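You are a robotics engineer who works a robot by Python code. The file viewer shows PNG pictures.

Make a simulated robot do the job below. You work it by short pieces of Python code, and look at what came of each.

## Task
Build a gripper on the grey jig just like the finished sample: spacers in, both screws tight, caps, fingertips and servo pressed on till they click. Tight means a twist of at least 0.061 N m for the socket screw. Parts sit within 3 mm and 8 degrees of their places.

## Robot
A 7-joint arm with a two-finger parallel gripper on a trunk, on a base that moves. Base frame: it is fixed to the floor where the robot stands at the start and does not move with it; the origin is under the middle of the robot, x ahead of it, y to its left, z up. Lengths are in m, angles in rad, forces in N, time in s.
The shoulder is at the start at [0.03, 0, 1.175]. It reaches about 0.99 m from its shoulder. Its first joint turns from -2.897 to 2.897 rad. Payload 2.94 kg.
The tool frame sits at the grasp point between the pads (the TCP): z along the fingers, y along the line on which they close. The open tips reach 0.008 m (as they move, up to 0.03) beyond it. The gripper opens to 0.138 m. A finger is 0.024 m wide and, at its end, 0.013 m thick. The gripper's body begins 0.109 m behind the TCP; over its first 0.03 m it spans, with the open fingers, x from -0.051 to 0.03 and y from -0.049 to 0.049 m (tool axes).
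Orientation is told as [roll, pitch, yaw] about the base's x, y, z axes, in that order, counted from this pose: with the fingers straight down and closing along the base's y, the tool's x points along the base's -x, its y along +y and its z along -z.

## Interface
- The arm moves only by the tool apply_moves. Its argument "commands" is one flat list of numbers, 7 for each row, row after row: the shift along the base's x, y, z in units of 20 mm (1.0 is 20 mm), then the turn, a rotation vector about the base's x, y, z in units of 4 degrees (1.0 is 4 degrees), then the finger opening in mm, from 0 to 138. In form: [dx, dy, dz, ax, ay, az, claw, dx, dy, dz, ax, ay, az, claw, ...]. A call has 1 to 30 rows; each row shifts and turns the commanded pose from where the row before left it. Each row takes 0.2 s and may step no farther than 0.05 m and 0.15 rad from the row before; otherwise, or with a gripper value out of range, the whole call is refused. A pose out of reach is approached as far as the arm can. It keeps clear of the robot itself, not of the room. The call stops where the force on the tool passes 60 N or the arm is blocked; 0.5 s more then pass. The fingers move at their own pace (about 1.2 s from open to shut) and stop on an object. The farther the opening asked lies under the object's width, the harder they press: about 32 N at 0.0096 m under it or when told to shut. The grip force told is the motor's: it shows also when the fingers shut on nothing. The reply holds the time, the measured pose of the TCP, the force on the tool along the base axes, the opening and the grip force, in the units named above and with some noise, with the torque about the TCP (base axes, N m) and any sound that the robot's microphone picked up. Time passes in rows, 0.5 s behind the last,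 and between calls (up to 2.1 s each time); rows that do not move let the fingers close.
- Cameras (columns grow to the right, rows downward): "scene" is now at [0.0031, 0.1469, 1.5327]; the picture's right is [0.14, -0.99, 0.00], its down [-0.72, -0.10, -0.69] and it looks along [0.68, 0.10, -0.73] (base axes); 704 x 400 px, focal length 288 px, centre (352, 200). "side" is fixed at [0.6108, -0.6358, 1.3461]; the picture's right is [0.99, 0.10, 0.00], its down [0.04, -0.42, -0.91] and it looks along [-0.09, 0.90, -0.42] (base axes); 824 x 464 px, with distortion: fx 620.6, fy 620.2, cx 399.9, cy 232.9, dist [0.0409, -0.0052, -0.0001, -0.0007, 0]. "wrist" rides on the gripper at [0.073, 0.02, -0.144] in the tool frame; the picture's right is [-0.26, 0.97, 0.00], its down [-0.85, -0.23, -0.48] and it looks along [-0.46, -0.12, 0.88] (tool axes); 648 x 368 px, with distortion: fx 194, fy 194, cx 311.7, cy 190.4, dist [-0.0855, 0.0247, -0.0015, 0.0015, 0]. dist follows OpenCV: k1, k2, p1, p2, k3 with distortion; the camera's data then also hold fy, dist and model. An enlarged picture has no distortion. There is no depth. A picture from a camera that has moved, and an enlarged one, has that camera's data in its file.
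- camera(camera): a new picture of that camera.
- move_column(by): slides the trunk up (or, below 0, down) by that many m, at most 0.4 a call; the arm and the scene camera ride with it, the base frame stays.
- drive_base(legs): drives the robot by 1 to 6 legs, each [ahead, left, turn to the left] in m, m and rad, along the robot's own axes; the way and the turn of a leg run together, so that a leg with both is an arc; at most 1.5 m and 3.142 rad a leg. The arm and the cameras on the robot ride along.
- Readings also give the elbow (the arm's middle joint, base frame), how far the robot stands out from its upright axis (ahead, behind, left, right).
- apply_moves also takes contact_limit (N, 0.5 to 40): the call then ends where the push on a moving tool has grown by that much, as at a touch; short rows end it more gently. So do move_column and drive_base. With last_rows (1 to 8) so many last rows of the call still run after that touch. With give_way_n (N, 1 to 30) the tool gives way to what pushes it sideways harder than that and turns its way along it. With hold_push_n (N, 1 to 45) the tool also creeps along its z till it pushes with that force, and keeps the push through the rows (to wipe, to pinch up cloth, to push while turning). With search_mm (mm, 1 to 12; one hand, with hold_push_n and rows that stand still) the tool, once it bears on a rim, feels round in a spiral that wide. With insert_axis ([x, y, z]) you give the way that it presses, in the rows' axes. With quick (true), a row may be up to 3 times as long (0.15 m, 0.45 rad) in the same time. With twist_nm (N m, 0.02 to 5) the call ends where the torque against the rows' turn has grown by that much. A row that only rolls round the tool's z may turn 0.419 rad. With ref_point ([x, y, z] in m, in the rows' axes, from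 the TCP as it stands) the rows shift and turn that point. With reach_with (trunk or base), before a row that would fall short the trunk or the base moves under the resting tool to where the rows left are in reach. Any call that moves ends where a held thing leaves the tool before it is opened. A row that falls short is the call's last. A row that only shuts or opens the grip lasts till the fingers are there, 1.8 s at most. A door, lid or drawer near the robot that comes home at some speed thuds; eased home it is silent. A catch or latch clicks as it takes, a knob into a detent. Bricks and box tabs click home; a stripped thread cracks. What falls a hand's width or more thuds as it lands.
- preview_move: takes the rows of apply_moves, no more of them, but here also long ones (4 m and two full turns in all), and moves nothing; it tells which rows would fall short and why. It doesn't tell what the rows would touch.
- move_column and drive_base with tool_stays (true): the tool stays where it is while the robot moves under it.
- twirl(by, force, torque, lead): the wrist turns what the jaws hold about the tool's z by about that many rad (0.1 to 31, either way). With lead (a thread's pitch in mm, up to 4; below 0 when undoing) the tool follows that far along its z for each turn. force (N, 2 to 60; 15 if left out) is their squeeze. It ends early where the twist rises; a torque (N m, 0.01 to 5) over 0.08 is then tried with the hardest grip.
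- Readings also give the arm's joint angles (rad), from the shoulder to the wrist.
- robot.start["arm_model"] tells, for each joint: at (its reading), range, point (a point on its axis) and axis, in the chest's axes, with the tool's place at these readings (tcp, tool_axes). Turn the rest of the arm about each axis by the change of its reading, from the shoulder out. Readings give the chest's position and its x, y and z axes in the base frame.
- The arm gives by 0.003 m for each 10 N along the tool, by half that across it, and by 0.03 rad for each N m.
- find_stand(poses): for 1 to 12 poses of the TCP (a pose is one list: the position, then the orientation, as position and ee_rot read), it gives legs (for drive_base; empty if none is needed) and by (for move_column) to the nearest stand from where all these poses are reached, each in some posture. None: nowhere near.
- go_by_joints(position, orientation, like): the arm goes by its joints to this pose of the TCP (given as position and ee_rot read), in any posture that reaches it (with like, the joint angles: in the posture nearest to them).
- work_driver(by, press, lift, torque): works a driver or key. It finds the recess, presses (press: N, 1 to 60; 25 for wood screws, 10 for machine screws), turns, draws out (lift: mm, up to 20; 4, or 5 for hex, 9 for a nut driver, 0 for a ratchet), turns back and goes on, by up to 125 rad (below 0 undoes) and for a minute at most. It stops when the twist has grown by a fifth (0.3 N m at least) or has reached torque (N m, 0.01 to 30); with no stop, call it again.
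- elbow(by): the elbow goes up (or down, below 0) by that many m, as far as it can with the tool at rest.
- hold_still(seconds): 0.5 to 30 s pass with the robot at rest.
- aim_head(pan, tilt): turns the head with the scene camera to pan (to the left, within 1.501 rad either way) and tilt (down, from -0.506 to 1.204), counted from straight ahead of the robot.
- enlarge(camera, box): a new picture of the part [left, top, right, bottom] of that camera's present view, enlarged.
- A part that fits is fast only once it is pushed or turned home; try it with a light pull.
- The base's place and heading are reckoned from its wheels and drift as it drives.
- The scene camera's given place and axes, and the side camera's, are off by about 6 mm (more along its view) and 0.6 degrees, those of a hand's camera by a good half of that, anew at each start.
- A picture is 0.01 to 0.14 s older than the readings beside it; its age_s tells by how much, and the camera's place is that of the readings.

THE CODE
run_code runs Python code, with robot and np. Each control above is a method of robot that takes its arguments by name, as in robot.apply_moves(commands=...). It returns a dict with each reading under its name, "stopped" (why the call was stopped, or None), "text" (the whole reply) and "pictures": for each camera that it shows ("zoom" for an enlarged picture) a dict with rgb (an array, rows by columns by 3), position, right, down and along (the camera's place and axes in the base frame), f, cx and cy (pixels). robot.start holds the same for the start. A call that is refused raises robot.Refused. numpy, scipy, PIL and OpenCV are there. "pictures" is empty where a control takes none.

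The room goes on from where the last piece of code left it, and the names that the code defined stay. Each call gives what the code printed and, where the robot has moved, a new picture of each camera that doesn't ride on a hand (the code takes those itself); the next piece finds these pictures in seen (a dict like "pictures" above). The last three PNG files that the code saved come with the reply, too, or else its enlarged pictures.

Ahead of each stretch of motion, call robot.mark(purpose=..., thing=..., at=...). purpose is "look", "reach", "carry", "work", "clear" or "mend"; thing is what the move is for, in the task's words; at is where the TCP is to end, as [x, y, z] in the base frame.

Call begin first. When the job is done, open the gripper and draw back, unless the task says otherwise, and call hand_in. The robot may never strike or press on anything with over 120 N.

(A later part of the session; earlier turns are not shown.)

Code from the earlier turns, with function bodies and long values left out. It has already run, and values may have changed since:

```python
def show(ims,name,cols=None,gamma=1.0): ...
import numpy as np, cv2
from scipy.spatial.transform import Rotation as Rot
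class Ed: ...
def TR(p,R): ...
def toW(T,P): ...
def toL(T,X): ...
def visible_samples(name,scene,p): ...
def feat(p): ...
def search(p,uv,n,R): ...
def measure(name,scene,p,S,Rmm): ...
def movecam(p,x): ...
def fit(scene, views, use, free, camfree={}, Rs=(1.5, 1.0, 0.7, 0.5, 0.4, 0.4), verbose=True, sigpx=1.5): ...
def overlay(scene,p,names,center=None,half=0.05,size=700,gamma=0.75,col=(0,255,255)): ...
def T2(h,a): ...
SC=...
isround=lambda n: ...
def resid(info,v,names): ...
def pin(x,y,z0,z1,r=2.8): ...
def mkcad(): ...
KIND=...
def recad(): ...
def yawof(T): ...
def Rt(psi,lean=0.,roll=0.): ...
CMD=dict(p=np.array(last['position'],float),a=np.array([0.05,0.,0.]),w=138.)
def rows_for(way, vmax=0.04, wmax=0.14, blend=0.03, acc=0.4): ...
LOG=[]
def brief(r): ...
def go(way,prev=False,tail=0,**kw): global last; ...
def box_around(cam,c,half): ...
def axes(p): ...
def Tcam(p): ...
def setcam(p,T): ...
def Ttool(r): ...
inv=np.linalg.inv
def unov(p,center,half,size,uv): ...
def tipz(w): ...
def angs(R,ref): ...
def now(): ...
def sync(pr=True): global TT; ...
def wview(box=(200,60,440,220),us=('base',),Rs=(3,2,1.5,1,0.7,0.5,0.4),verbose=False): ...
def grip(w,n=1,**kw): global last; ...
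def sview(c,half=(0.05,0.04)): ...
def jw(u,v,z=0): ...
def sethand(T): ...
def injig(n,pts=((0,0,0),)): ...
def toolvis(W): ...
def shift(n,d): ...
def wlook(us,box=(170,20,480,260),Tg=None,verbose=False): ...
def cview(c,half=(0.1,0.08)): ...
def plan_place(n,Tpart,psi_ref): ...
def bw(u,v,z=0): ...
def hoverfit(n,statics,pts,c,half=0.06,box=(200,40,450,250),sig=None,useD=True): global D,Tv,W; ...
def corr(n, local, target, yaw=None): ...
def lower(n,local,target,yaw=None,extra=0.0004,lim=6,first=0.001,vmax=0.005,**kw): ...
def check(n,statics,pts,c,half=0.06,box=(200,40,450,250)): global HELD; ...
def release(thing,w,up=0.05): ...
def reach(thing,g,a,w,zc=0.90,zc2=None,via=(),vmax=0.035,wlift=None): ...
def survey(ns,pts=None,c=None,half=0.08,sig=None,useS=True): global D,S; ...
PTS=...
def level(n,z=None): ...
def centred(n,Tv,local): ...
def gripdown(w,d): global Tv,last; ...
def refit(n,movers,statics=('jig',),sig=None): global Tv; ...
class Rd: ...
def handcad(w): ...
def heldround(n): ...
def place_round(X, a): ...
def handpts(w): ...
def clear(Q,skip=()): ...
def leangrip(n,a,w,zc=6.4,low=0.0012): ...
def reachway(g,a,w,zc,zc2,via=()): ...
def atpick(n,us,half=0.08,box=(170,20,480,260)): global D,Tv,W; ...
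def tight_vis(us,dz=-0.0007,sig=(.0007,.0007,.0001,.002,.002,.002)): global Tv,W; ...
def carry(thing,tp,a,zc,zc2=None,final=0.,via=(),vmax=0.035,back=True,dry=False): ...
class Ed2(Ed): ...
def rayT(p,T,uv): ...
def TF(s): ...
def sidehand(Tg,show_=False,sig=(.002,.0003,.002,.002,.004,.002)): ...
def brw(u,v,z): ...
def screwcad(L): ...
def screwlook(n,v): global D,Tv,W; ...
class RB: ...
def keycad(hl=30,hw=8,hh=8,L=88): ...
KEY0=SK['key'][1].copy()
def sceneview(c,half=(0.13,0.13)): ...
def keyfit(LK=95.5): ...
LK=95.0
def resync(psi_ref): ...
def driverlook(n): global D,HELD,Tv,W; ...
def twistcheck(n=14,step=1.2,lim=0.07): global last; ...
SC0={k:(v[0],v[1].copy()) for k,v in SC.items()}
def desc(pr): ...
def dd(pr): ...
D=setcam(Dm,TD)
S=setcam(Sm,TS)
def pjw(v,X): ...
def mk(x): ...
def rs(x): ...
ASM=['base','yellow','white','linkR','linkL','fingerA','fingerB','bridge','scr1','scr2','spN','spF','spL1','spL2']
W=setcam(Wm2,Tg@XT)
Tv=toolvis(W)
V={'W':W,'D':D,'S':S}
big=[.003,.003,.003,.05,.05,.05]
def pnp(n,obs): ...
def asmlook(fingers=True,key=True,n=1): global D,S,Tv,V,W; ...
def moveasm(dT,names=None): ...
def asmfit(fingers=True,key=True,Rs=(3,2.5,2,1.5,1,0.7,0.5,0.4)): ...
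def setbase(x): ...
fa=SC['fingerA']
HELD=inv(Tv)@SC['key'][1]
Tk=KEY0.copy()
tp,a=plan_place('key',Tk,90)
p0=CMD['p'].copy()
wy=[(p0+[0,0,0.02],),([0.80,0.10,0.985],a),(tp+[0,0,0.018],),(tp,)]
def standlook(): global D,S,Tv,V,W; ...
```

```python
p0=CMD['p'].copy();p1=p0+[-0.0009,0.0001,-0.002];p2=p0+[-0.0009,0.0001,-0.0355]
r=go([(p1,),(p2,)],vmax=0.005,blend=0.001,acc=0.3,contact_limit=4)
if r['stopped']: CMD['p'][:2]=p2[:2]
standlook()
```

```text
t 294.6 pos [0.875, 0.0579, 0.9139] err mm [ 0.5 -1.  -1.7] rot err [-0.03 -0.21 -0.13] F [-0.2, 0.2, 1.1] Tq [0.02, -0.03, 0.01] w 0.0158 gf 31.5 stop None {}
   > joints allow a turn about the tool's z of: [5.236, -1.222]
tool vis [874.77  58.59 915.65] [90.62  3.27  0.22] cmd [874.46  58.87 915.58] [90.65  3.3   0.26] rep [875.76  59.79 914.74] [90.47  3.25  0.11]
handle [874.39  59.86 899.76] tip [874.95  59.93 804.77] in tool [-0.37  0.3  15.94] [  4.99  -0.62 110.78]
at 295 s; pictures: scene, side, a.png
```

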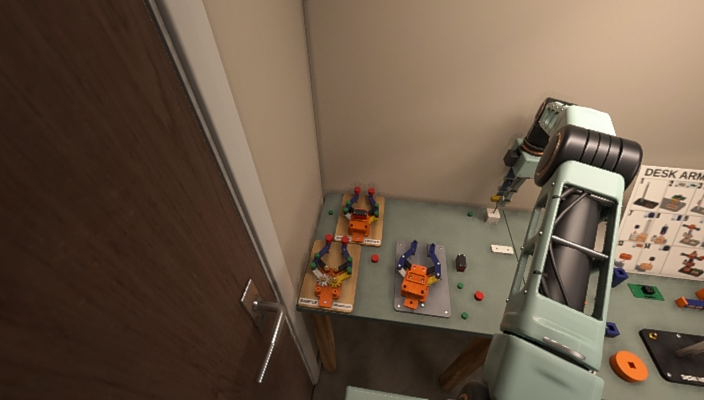

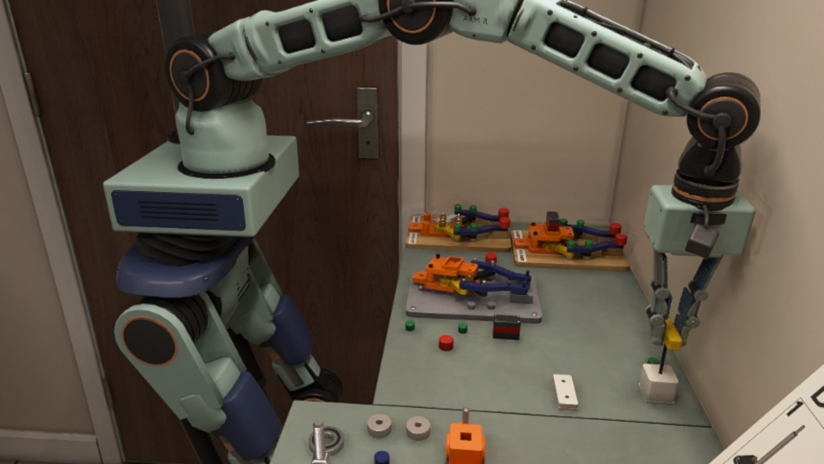

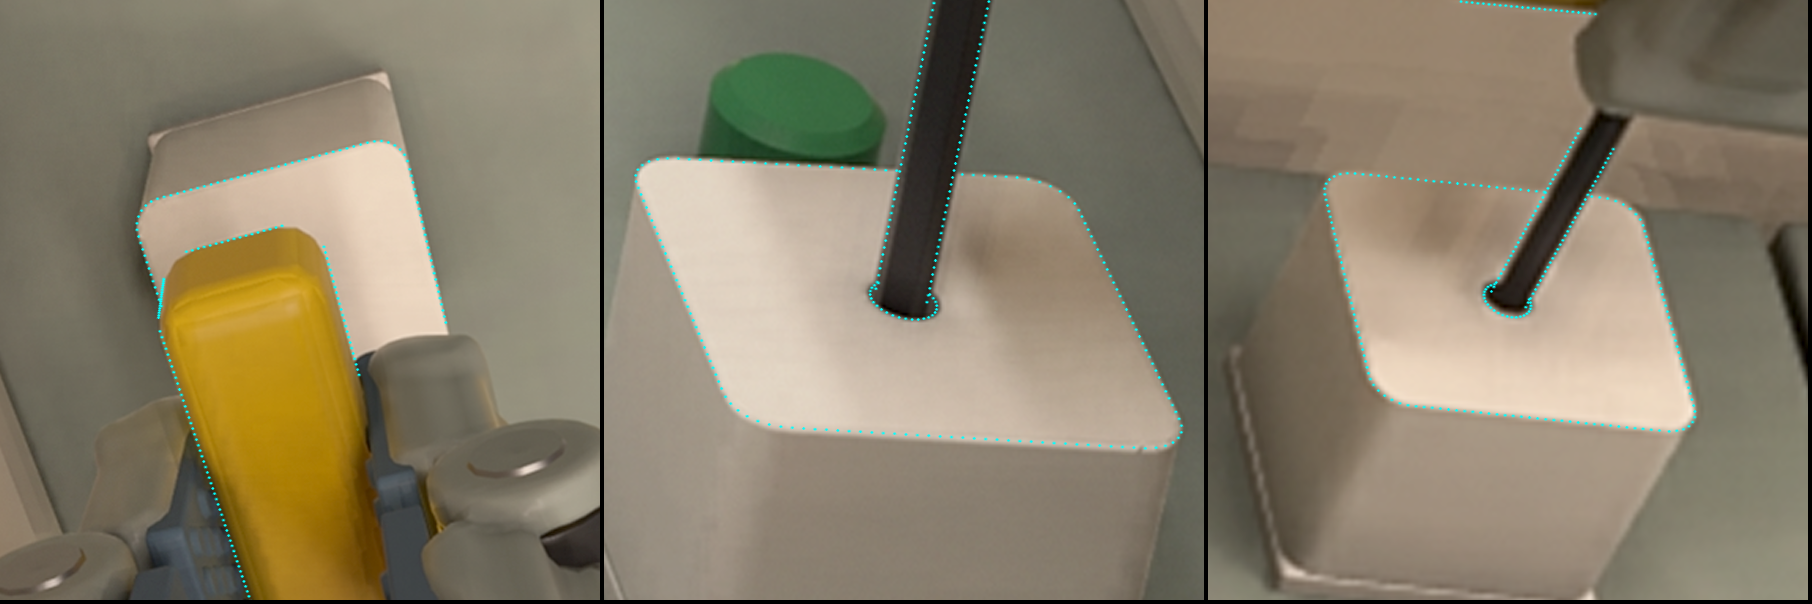

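```python
c=jw(80,10,25);D=sview(c,(0.13,0.07));S=cview(c,(0.14,0.14))
fit(SC,{'S':S},{'S':['jig']},{},{'S':[.001]*3+[.002]*3},Rs=(2,1.5,1,0.7,0.5),verbose=False)
V={'D':D,'S':S}
ns=['base','bridge','fingerA','fingerB']
fit(SC,V,{k:ns for k in V},{n:[.001]*3+[.02]*3 for n in ns},{},Rs=(1.5,1,0.7,0.5,0.4),verbose=False)
for n in ns: injig(n,PTS[KIND[n]])
B=SC['base'][1]
for n in ('fingerA','fingerB'): print(n,'in base',[np.round(toL(B,toW(SC[n][1],p)),1).tolist() for p in PTS[KIND[n]]])
print('bridge in base',np.round(toL(B,SC['bridge'][1][:3,3]),2))
print(np.round(SC['bridge'][0][0].P[::3],1).tolist())
print([(w,round(tipz(w)*1e3,1)) for w in (20,28,50,58,62,66,70,74)])
print([(l['t'],l['position'],l['gripper_width'],l['grasp_force']) for l in LOG if l['gripper_width']>0.045][:8])
show([overlay(SC,S,ns+['jig'],jw(80,0,20),0.125,1000)],'a.png')
```

```text
base in jig: [[-0.89, 29.02, 3.57], [70.09, 12.1, 5.81]] yaw/pitch/roll [-13.41  -1.76  -6.9 ]
bridge in jig: [[26.75, 48.82, 27.65], [16.32, 6.4, 32.94], [84.68, 12.32, 32.14]] yaw/pitch/roll [-13.61  -1.63  -6.91]
fingerA in jig: [[91.26, 63.04, 17.12], [122.06, 53.68, 16.52], [155.56, 23.85, 17.53]] yaw/pitch/roll [-10.68   1.63  -5.19]
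fingerB in jig: [[71.59, -37.13, 29.7], [103.6, -40.28, 28.26], [145.78, -25.61, 23.97]] yaw/pitch/roll [-11.81   1.72  -7.79]
fingerA in base [[82.1, 52.7, 17.5], [114.2, 51.0, 15.7], [153.7, 29.9, 12.9]]
fingerB in base [[86.6, -50.0, 17.6], [118.4, -45.4, 15.7], [155.9, -20.9, 13.2]]
bridge in base [22.95  0.67 26.3 ]
[[-8.0, -23.5], [-7.0, -26.8], [-4.3, -29.0], [41.0, -29.5], [44.3, -28.5], [46.5, -25.8], [47.0, -19.5], [69.3, -19.0], [72.0, -16.8], [73.0, -13.5], [72.5, 15.8], [70.3, 18.5], [67.0, 19.5], [46.9, 24.7], [45.2, 27.7], [42.2, 29.4], [-3.2, 29.4], [-6.2, 27.7], [-7.9, 24.7]]
[(20, np.float64(29.8)), (28, np.float64(30.0)), (50, np.float64(29.4)), (58, np.float64(28.8)), (62, np.float64(28.4)), (66, np.float64(28.0)), (70, np.float64(27.5)), (74, np.float64(26.9))]
[(6.1, [0.8343, 0.2257, 0.8748], 0.0844, 0.1), (7.6, [0.8359, 0.2275, 0.8301], 0.0844, 0.0), (9.5, [0.8358, 0.2274, 0.8303], 0.068, 25.1), (12.4, [0.599, 0.2878, 0.8504], 0.068, 25.1), (13.9, [0.5997, 0.2881, 0.84], 0.068, 25.0), (14.4, [0.5982, 0.2875, 0.8398], 0.078, 0.0), (127.1, [0.6623, 0.1001, 0.8302], 0.0721, 0.0), (128.1, [0.6622, 0.1, 0.8303], 0.0585, 26.1)]
at 295 s; pictures: a.png
```

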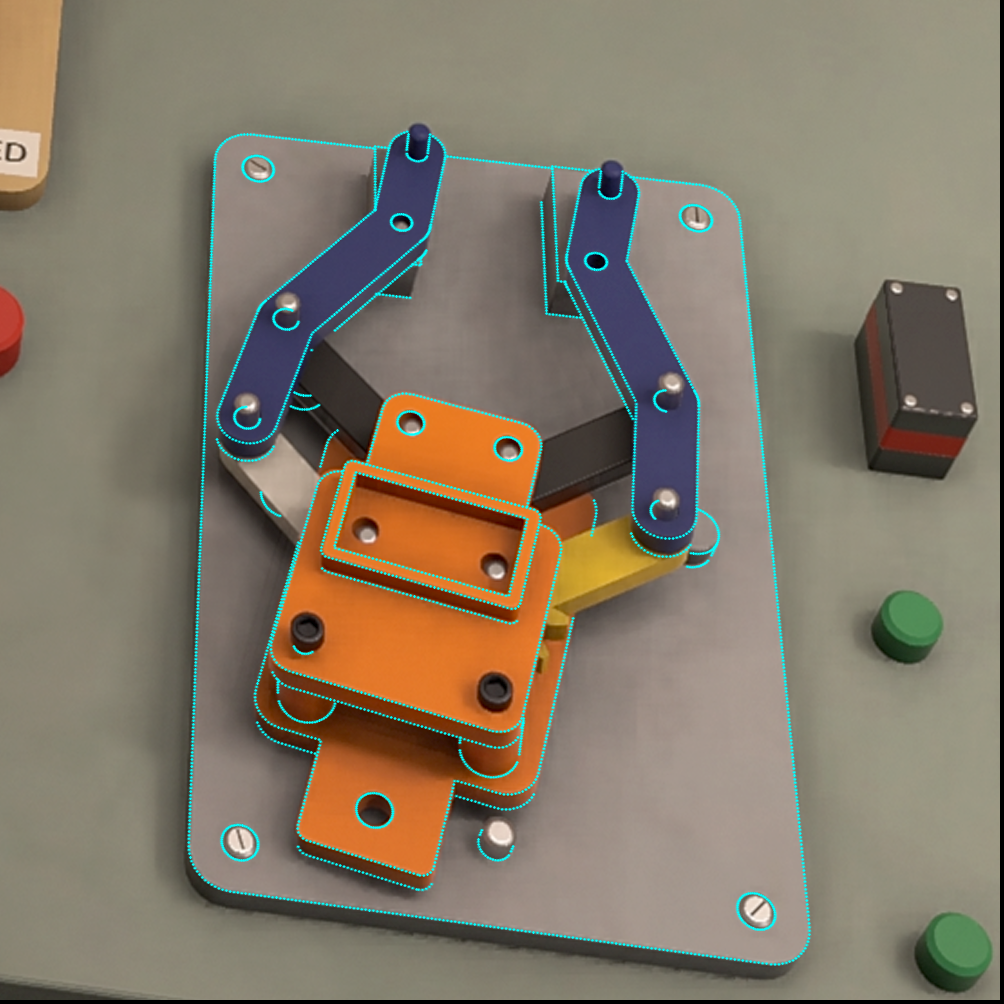

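```python
SC['key']=(SC['key'][0],SC['key'][1]);KEY1=SC['key'][1].copy()
Tb=SC['bridge'][1];Rg=Tb[:3,:3]@Rt(0,0,0);g=toW(Tb,(29,0,25.8));a=angs(Rg,0);print(g,a)
robot.mark(purpose='clear',thing='hex key',at=(CMD['p']+[0,0,0.035]).tolist());grip(28)
p0=CMD['p'].copy();back=-Rg[:,2]
wy=[(p0+[0,0.002,0.040],),([0.81,0.10,0.955],(88,2,0),30),(g+back*0.045,a,72),(g,)]
clear(rows_for(wy,vmax=0.035,blend=0.02)[1][3:]);go(wy,prev=True,vmax=0.035,blend=0.02)
robot.mark(purpose='mend',thing='assembly, to set it back on the jig pins',at=g.tolist())
go(wy,tail=2,vmax=0.035,blend=0.02)
Tg=TR(CMD['p'],Rt(*CMD['a']))
W=wlook(['jig','servo','capN1','capN2','redR'],(150,10,480,280),Tg);Tv=toolvis(W)
D=sview(jw(80,10,35),(0.13,0.07));V={'W':W,'D':D}
fit(SC,V,{k:['base','bridge'] for k in V},{n:[.001]*3+[.02]*3 for n in ['base','bridge']},{},Rs=(1.5,1,0.7,0.5,0.4),verbose=False)
injig('base',PTS['base']);injig('bridge',PTS['bridge'])
H=inv(Tv)@SC['bridge'][1];print('bridge centre in tool',np.round(toW(H,(29,0,4))*1e3,2),np.round(Rot.from_matrix(H[:3,:3]@Rt(0,0,0)).as_rotvec(degrees=True),2))
show([overlay(SC,W,['base','bridge','jig'],jw(50,10,20),0.09,800),overlay(SC,D,['base','bridge','jig'],jw(60,10,30),0.07,800)],'a.png')
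```

```text
[0.5953 0.3119 0.8675] [-13.2093   1.6276  -6.9149]
t 295.4 pos [0.8751, 0.0579, 0.9138] err mm [ 0.6 -1.  -1.8] rot err [-0.03 -0.26 -0.14] F [0.2, -0.1, 0.1] Tq [0.0, 0.01, 0.01] w 0.0277 gf 0.2 stop None {'mean force': [0.12, 0.38, -0.21]}
   > mean force: [0.12, 0.38, -0.21]
   > joints allow a turn about the tool's z of: [5.236, -1.222]
clearance mm {'key': 19.7}
19 rows every row is in reach
t 299.9 pos [0.5964, 0.3121, 0.8662] err mm [ 1.1  0.2 -1.3] rot err [ 0.16 -0.01 -0.19] F [1.0, 0.6, 0.0] Tq [-0.03, 0.01, 0.01] w 0.0718 gf 0.1 stop None {'mean force': [0.42, 0.17, 0.0]}
   > mean force: [0.42, 0.17, 0.0]
   > joints allow a turn about the tool's z of: [3.665, -4.538]
tool vis [595.69 311.93 866.27] [-13.45   1.59  -7.15] cmd [595.27 311.93 867.52] [-13.21   1.63  -6.91] rep [596.78 312.71 866.82] [-13.37   1.55  -6.61]
base in jig: [[-0.9, 29.05, 3.59], [70.11, 12.22, 5.72]] yaw/pitch/roll [-13.34  -1.67  -6.93]
bridge in jig: [[26.64, 48.98, 27.63], [16.23, 6.55, 32.87], [84.59, 12.49, 31.99]] yaw/pitch/roll [-13.6   -1.54  -6.85]
bridge centre in tool [ 0.47 -0.03 20.63] [-0.3   0.02 -0.26]
at 300 s; pictures: scene, side, a.png
```

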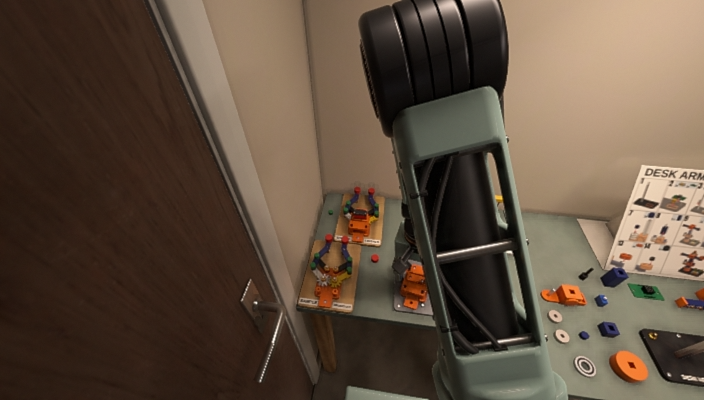

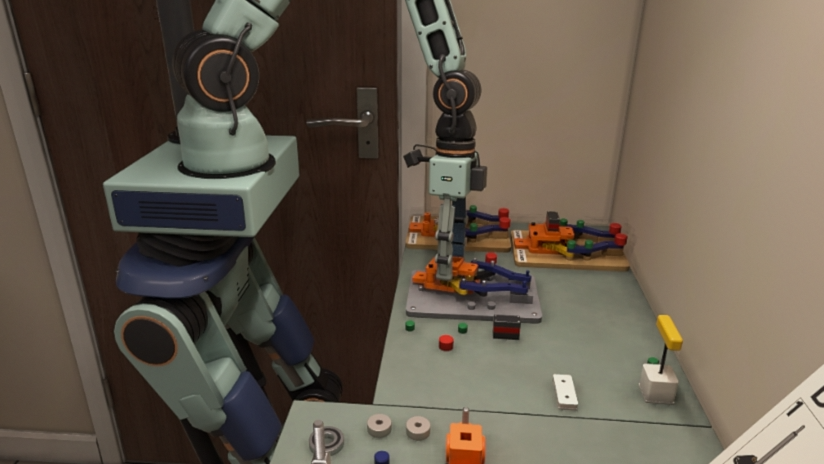

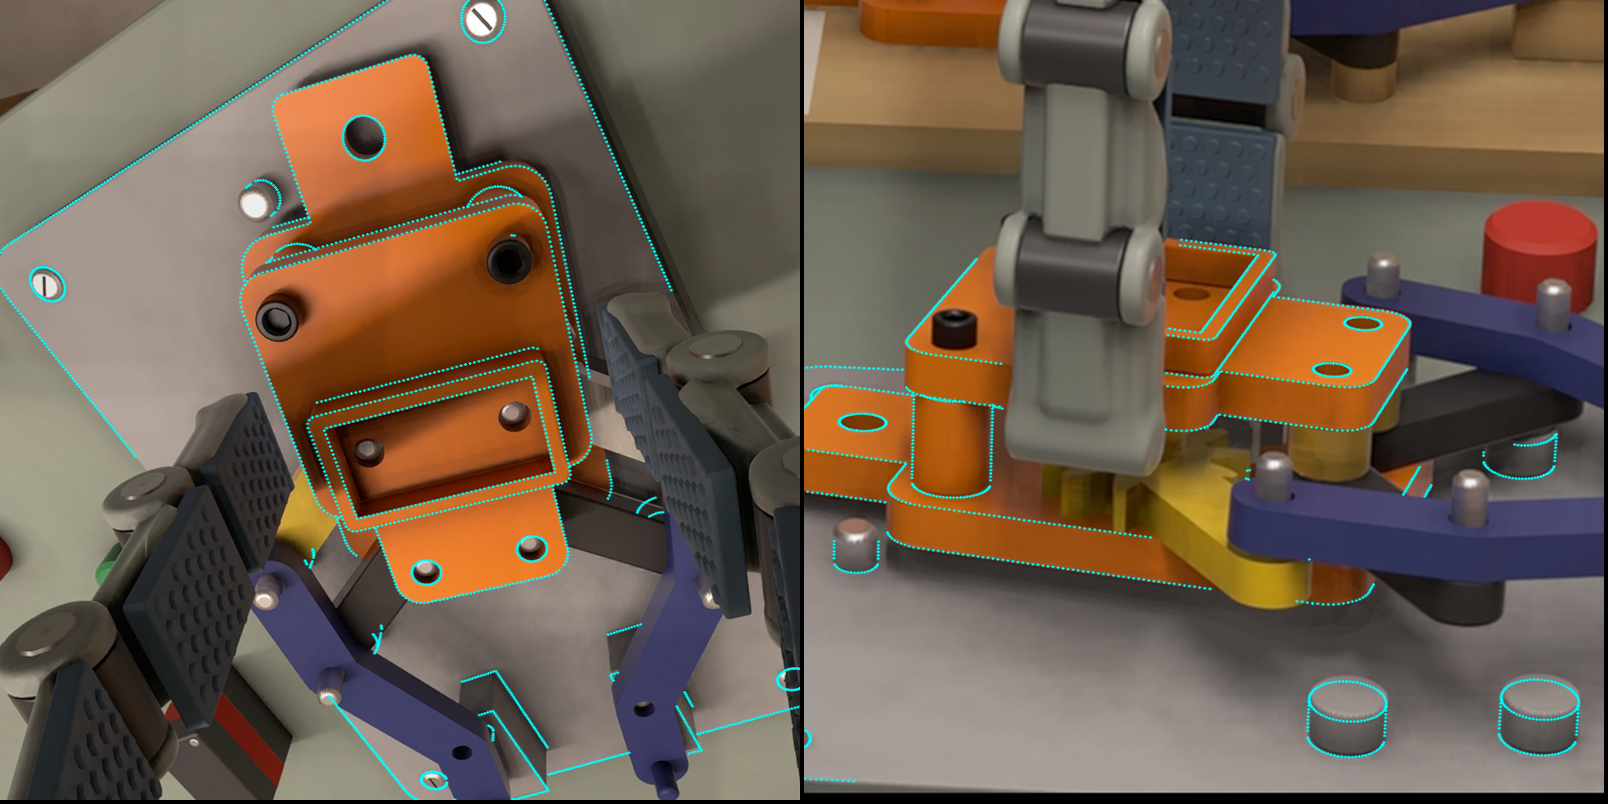

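```python
grip(50,2)
HB=inv(TR(CMD['p'],Rt(*CMD['a'])))@SC['base'][1]      # commanded tool -> base
HBv=inv(Tv)@SC['base'][1]
B0=np.array([-0.9,29.05,3.59,-13.34,-1.67,-6.93]);pinL=np.array([155.7,23.85,17.5])
Rz=lambda x:Rot.from_euler('ZYX',x,degrees=True).as_matrix()
h0=Rz(B0[3:]).T@(pinL-B0[:3]);h1=np.array([155.7,23.85,11.5]);print(h0)
wy=[]
for s,z,pt,rl in ((0.0,7.0,-0.8,-5.5),(0.12,8.3,0,-4.5),(0.35,8.3,0,-3.3),(0.6,8.3,0,-2.2),(0.85,8.3,0,-0.9),(1,8.2,0,0)):
    e=[B0[3]*(1-s),pt,rl];h=h0*(1-s)+h1*s;o=pinL-Rz(e)@h;x=np.r_[o[:2],z,e]
    T=mk(x)@inv(HB);wy.append((T[:3,3],angs(T[:3,:3],0)));print(np.round(x,1),np.round(wy[-1][0]*1e3,1),np.round(wy[-1][1],2))
robot.mark(purpose='mend',thing='assembly back onto the jig pins',at=(wy[-1][0]-[0,0,0.0082]).tolist())
r=go(wy,tail=2,vmax=0.005,wmax=0.03,blend=0.003,contact_limit=6)
```

```text
t 300.9 pos [0.5963, 0.312, 0.8664] err mm [ 1.   0.1 -1.1] rot err [ 0.16 -0.01 -0.19] F [-0.3, -0.8, 1.2] Tq [0.01, -0.01, 0.01] w 0.0588 gf 24.7 stop None {'mean force': [0.19, -0.27, 0.56]}
   > mean force: [0.19, -0.27, 0.56]
   > joints allow a turn about the tool's z of: [3.665, -4.538]
[153.9146  29.7079  13.1087]
[ -1.   29.3   7.  -13.3  -0.8  -5.5] [595.6 310.8 870.3] [-13.21   0.75  -5.49]
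[ -1.3  25.9   8.3 -11.7   0.   -4.5] [596.1 307.7 871. ] [-11.61  -0.06  -4.49]
[-1.3 19.1  8.3 -8.7  0.  -3.3] [596.2 302.7 871.1] [-8.54 -0.06 -3.29]
[-1.1 11.7  8.3 -5.3  0.  -2.2] [596.5 297.3 871.1] [-5.21 -0.07 -2.19]
[-0.5  4.4  8.3 -2.   0.  -0.9] [597.1 291.8 871.2] [-1.87 -0.07 -0.89]
[ 0.   0.   8.2 -0.   0.   0. ] [597.7 288.4 871.1] [ 0.13 -0.08  0.01]
t 304.0 pos [0.5987, 0.2879, 0.8696] err mm [ 1.  -0.5 -1.5] rot err [-0.18 -0.02 -0.02] F [0.0, -0.3, -2.9] Tq [0.01, 0.0, 0.0] w 0.0588 gf 24.5 stop None {'mean force': [-0.01, -0.17, -2.13]}
   > mean force: [-0.01, -0.17, -2.13]
   > joints allow a turn about the tool's z of: [4.014, -4.014]
at 304 s; pictures: scene, side
```

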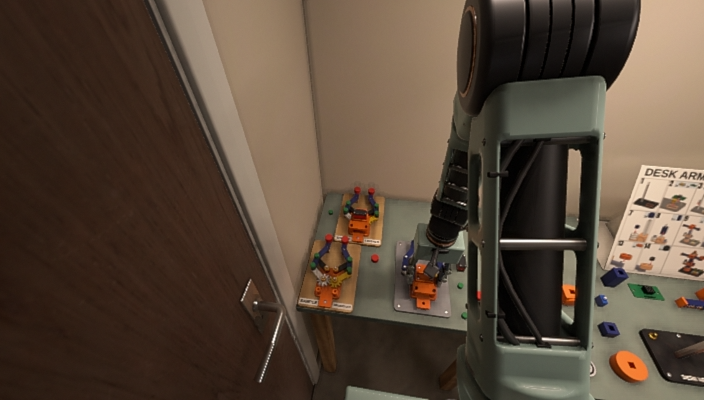

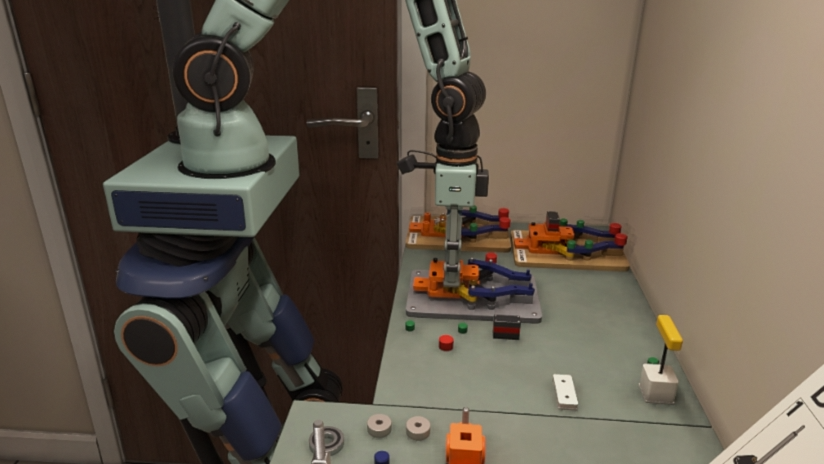

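```python
def heldlook(guess=True,Rs=(2.5,2,1.5,1,0.7,0.5,0.4)):
    global W,D,Tv,V
    Tg=TR(CMD['p'],Rt(*CMD['a']))
    if guess:
        dT=Tg@HB@inv(SC0['base'][1])
        for n in ASM: SC[n]=(SC[n][0],dT@SC0[n][1])
    W=wlook(['jig','servo','capN1','capN2','redR'],(150,10,480,300),Tg);Tv=toolvis(W)
    D=sview(jw(85,0,25),(0.13,0.07));V={'W':W,'D':D}
    fit(SC,V,{k:['base','bridge'] for k in V},{n:[.001]*3+[.02]*3 for n in ['base','bridge']},{},Rs=Rs,verbose=False)
    injig('base',PTS['base']);injig('bridge',PTS['bridge'])
def fingerfit(Rs=(3,2.5,2,1.5,1,0.7,0.5,0.4)):
    ns=['fingerA','fingerB']
    fit(SC,V,{k:ns for k in V},{n:big for n in ns},{},Rs=Rs,verbose=False)
    for n in ns: injig(n,PTS[KIND[n]])
    al=['base','bridge','jig']+ns
    show([overlay(SC,D,al,jw(90,0,20),0.115,1400)[380:1050]],'a.png');show([overlay(SC,W,al,jw(65,0,15),0.11,1100)],'b.png')
heldlook()
SC['fingerA']=(SC['fingerA'][0],mk(np.array([85.6,50.6,25,0,4,3])));SC['fingerB']=(SC['fingerB'][0],mk(np.array([85.6,-50.6,24.5,0,1.5,0])))
fingerfit()
```

```text
tool vis [598.36 288.17 870.02] [ 0.09 -0.25 -0.4 ] cmd [597.67 288.44 871.08] [ 0.13 -0.08  0.01] rep [600.07 289.32 869.86] [ 0.07 -0.06 -0.11]
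base in jig: [[0.33, -0.57, 7.53], [73.33, -0.41, 7.29]] yaw/pitch/roll [ 0.13  0.19 -0.58]
bridge in jig: [[23.47, 22.34, 33.74], [23.32, -21.66, 34.0], [88.39, 0.11, 33.8]] yaw/pitch/roll [-0.2   0.07 -0.34]
fingerA in jig: [[85.53, 51.16, 25.39], [117.4, 47.52, 22.69], [155.5, 24.15, 18.82]] yaw/pitch/roll [-0.26  4.65  1.86]
fingerB in jig: [[85.89, -50.52, 26.61], [117.76, -47.06, 23.63], [155.92, -23.92, 19.02]] yaw/pitch/roll [-0.05  5.01 -3.11]
at 304 s; pictures: a.png, b.png
```

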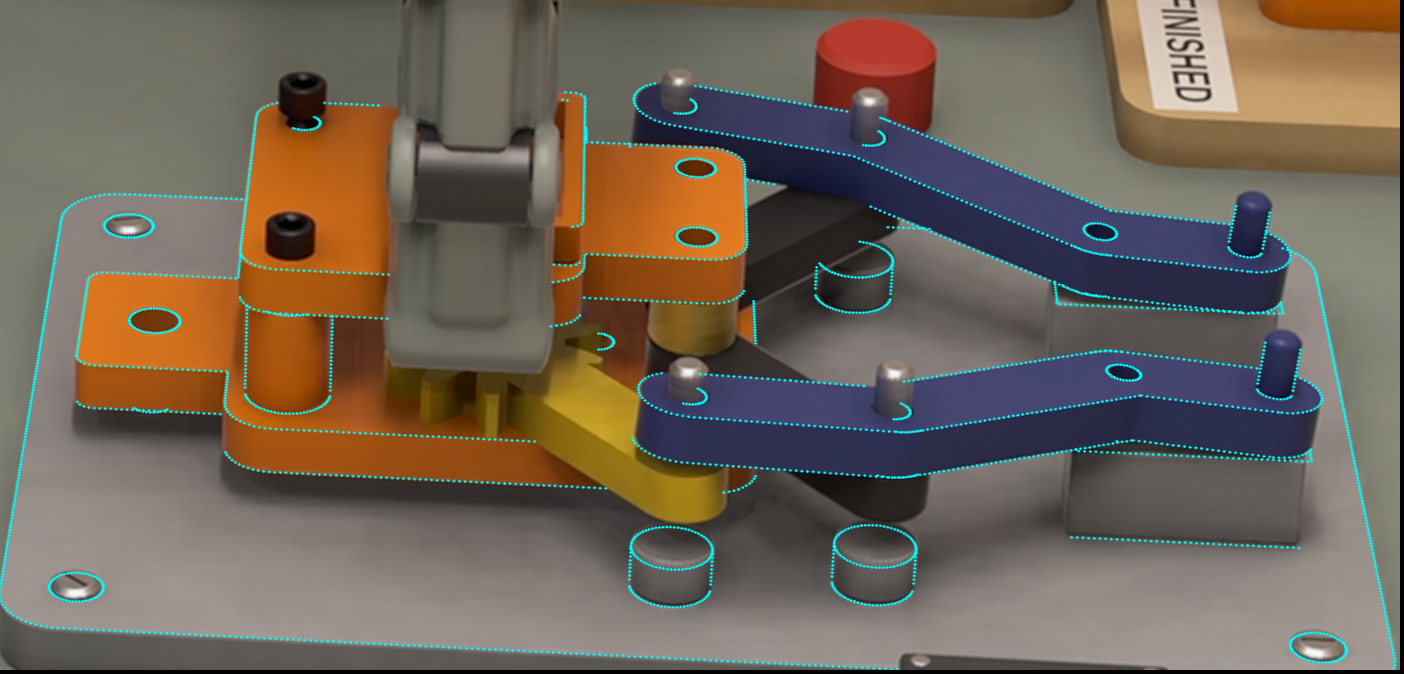

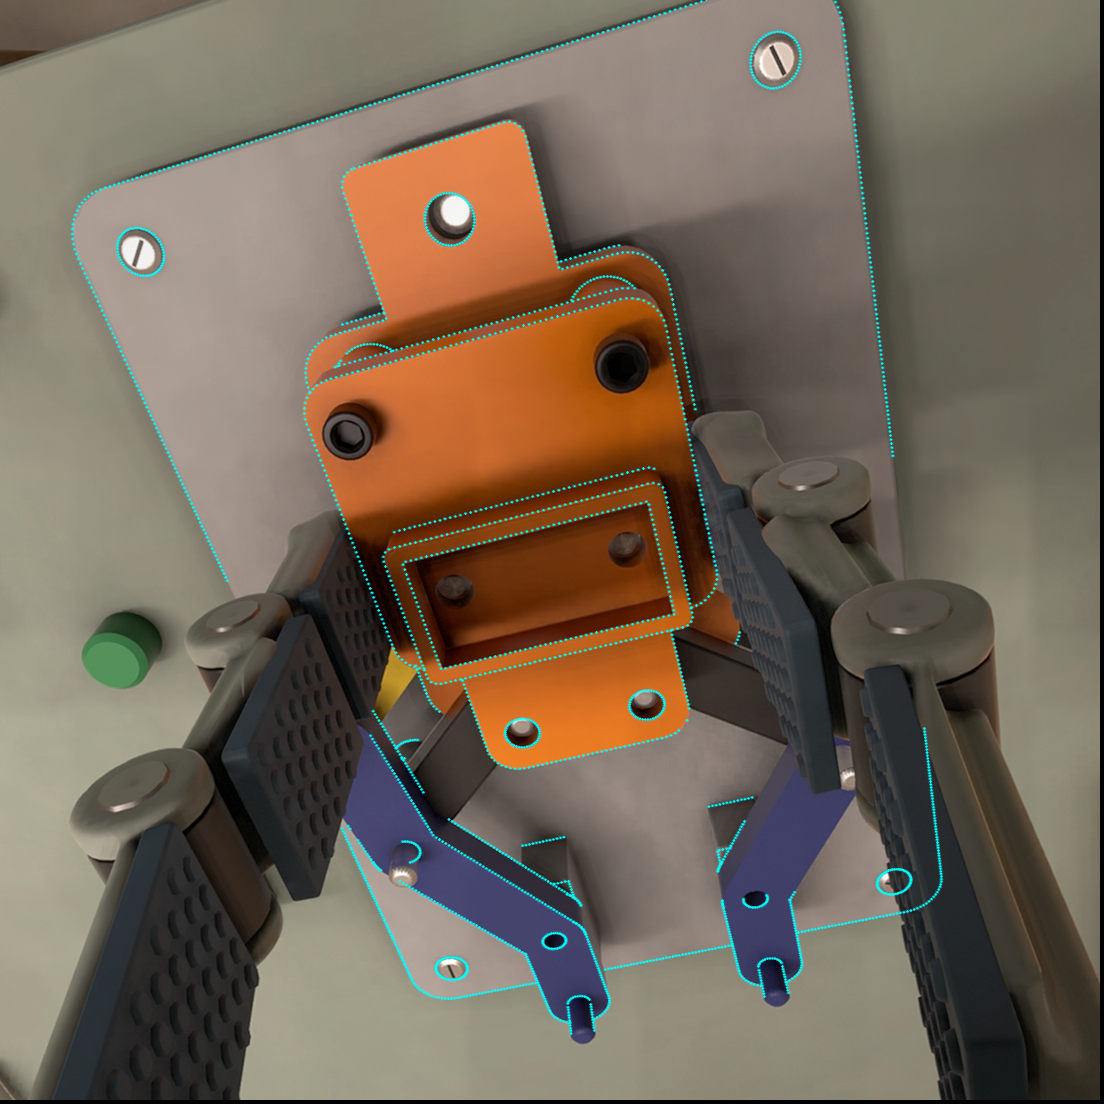

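```python
p0=CMD['p'].copy();d=np.array([-0.0003,0.0005,0])
r=go([(p0+d-[0,0,0.0008],CMD['a']+[0,0,0.25]),(p0+d-[0,0,0.0082],)],vmax=0.004,blend=0.0007,acc=0.3,contact_limit=8)
if r['stopped']: CMD['p'][:2]=(p0+d)[:2]
heldlook();fingerfit(Rs=(2,1.5,1,0.7,0.5,0.4))
```

```text
t 305.3 pos [0.5985, 0.2888, 0.862] err mm [ 1.1 -0.1 -0.9] rot err [ 0.2   0.1  -0.02] F [0.3, 0.0, 0.7] Tq [-0.07, -0.03, -0.02] w 0.0588 gf 25.0 stop None {}
   > joints allow a turn about the tool's z of: [4.014, -4.014]
tool vis [598.19 288.49 862.77] [ 0.04 -0.34  0.09] cmd [597.37 288.94 862.88] [ 0.13 -0.08  0.26] rep [600.06 289.11 861.65] [-0.03 -0.21  0.26]
base in jig: [[0.12, 0.21, 0.35], [73.12, 0.35, 0.15]] yaw/pitch/roll [ 0.11  0.16 -0.16]
bridge in jig: [[23.28, 22.89, 26.76], [23.1, -21.11, 26.61], [88.19, 0.62, 26.5]] yaw/pitch/roll [-0.24  0.16  0.19]
fingerA in jig: [[85.67, 51.92, 15.98], [117.62, 47.95, 16.06], [155.67, 24.19, 16.27]] yaw/pitch/roll [-0.84 -0.11 -0.33]
fingerB in jig: [[85.42, -50.04, 16.19], [117.43, -46.66, 16.16], [155.91, -23.6, 16.2]] yaw/pitch/roll [-0.21  0.09  0.26]
at 305 s; pictures: scene, side, a.png, b.png
```

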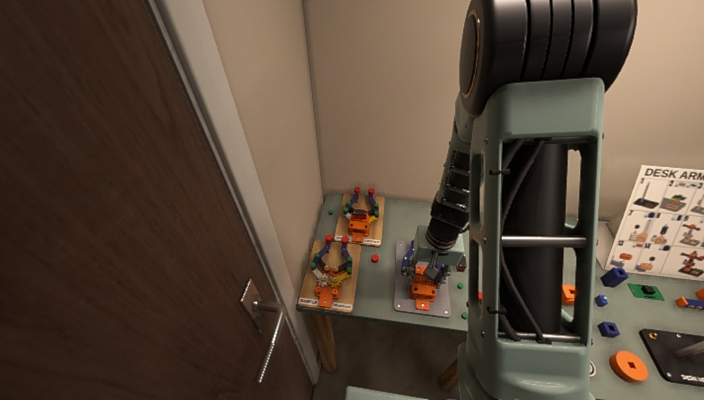

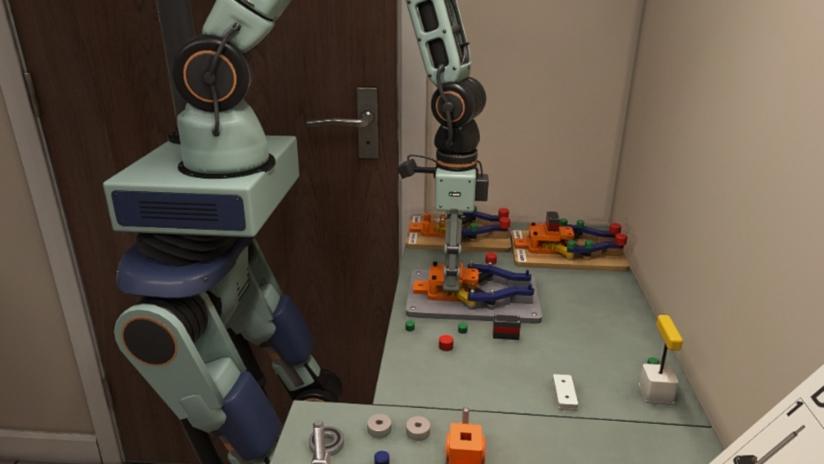

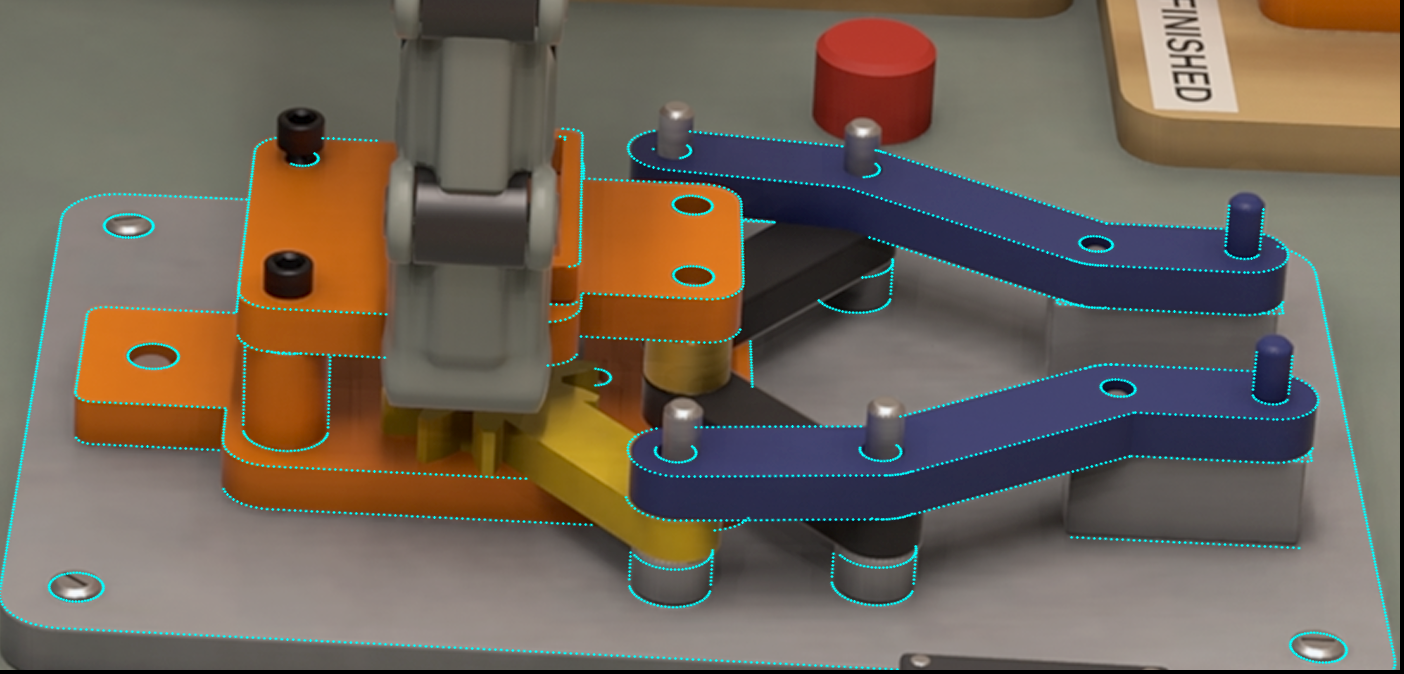

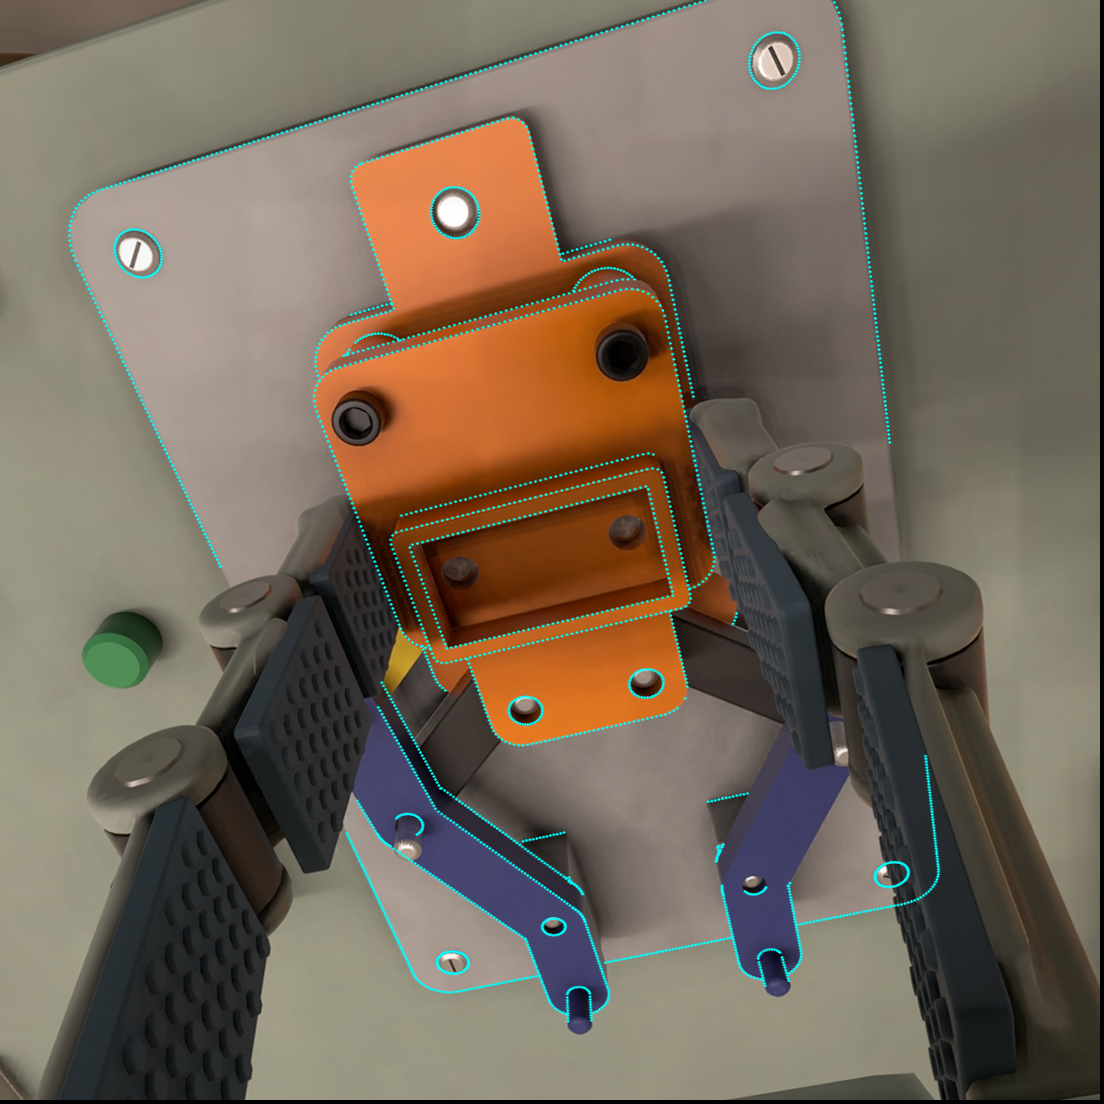

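```python
for n in ASM: SC[n]=(SC[n][0],SC0[n][1].copy())
SC['key']=(SC['key'][0],KEY1.copy())
D=sview(np.array([0.875,0.0598,0.88]),(0.06,0.07))
fit(SC,{'D':D},{'D':['key']},{'key':[.001,.0005,.0005,.01,.02,.03]},{},Rs=(2,1.5,1,0.7,0.5,0.4),verbose=False)
K=SC['key'][1];print(np.round(K[:3,3]*1e3,2),np.round(toW(K,(0,0,-LK))*1e3,2),yawof(K))
g=np.array([K[0,3],K[1,3],0.9152]);a=(yawof(K),0,0)
robot.mark(purpose='clear',thing='assembly on the jig',at=(CMD['p']+[0,0,0.05]).tolist());grip(66)
p0=CMD['p'].copy()
wy=[([p0[0],p0[1],0.915],),([0.80,0.10,0.960],(88,0,0),28),([g[0],g[1],0.955],a),(g,)]
clear(rows_for(wy,vmax=0.035,blend=0.02)[1],skip=('key',))
robot.mark(purpose='reach',thing='hex key',at=g.tolist())
go(wy,tail=2,vmax=0.035,blend=0.02)
Tg=TR(CMD['p'],Rt(*CMD['a']))
W=wlook(['block'],(170,20,480,260),Tg);Tv=toolvis(W)
c=np.array([0.875,0.0598,0.8368]);D=sview(c+[0,0,0.045],(0.06,0.085))
fit(SC,{'W':W,'D':D},{'W':['key'],'D':['key']},{'key':[.001,.001,.001,.02,.02,.02]},{},Rs=(2,1.5,1,0.7,0.5,0.4),verbose=False)
K=SC['key'][1];t=toW(K,(0,0,-LK));print('handle',np.round(K[:3,3]*1e3,2),'tip',np.round(t*1e3,2),yawof(K),'in tool',np.round(toL(Tv,K[:3,3]),2),np.round(toL(Tv,t),2))
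show([overlay(SC,W,['key','block'],c+[0,0,0.06],0.05,600),overlay(SC,D,['key','block'],c+[0,0,0.04],0.06,600)],'a.png')
survey(['base','bridge','fingerA','fingerB','scr1','scr2'],c=jw(85,0,15),half=0.11,sig=[.0005,.0005,.0005,.005,.005,.01])
```

```text
[875.06  59.81 899.94] [875.66  60.54 804.95] 90.45403599145607
t 305.8 pos [0.5984, 0.2881, 0.8612] err mm [ 1.  -0.8 -1.7] rot err [ 0.2   0.1  -0.02] F [1.1, -0.4, 0.2] Tq [-0.03, 0.04, 0.01] w 0.0656 gf 0.1 stop None {'mean force': [-0.12, -0.08, 0.24]}
   > mean force: [-0.12, -0.08, 0.24]
   > joints allow a turn about the tool's z of: [4.014, -4.014]
clearance mm {'wallx': 0.7}
t 309.9 pos [0.8754, 0.06, 0.9125] err mm [ 0.3  0.2 -2.7] rot err [-0.06  0.29 -0.04] F [-0.3, 0.0, 0.4] Tq [0.03, 0.0, 0.03] w 0.0277 gf 0.2 stop None {'mean force': [0.2, 0.12, -0.68]}
   > mean force: [0.2, 0.12, -0.68]
   > joints allow a turn about the tool's z of: [5.236, -1.222]
tool vis [874.52  59.19 915.32] [90.43 -0.04  0.05] cmd [875.06  59.81 915.2 ] [90.45  0.    0.  ] rep [875.08  60.47 914.89] [90.4  -0.02  0.24]
handle [875.12  59.88 899.78] tip [875.7   59.97 804.78] 90.39899679896241 in tool [-0.7  -0.62 15.53] [ -0.85  -1.28 110.53]
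base in jig: [[0.05, 0.28, -0.09], [73.05, 0.45, -0.08]] yaw/pitch/roll [ 0.14 -0.   -0.12]
bridge in jig: [[23.04, 22.92, 26.31], [22.86, -21.08, 26.24], [87.95, 0.65, 26.32]] yaw/pitch/roll [-0.24 -0.04  0.09]
fingerA in jig: [[85.81, 51.53, 16.14], [117.78, 47.79, 16.13], [156.01, 24.31, 16.17]] yaw/pitch/roll [-0.43  0.02 -0.12]
fingerB in jig: [[85.62, -50.08, 16.14], [117.63, -46.65, 16.13], [156.08, -23.54, 16.16]] yaw/pitch/roll [-0.13  0.03  0.14]
scr1 in jig: [[22.89, 22.34, 42.45]] yaw/pitch/roll [-0.42  0.01 -0.02]
scr2 in jig: [[22.95, -21.68, 39.16]] yaw/pitch/roll [-0.4   0.01 -0.01]
at 310 s; pictures: scene, side, a.png, b.png
```

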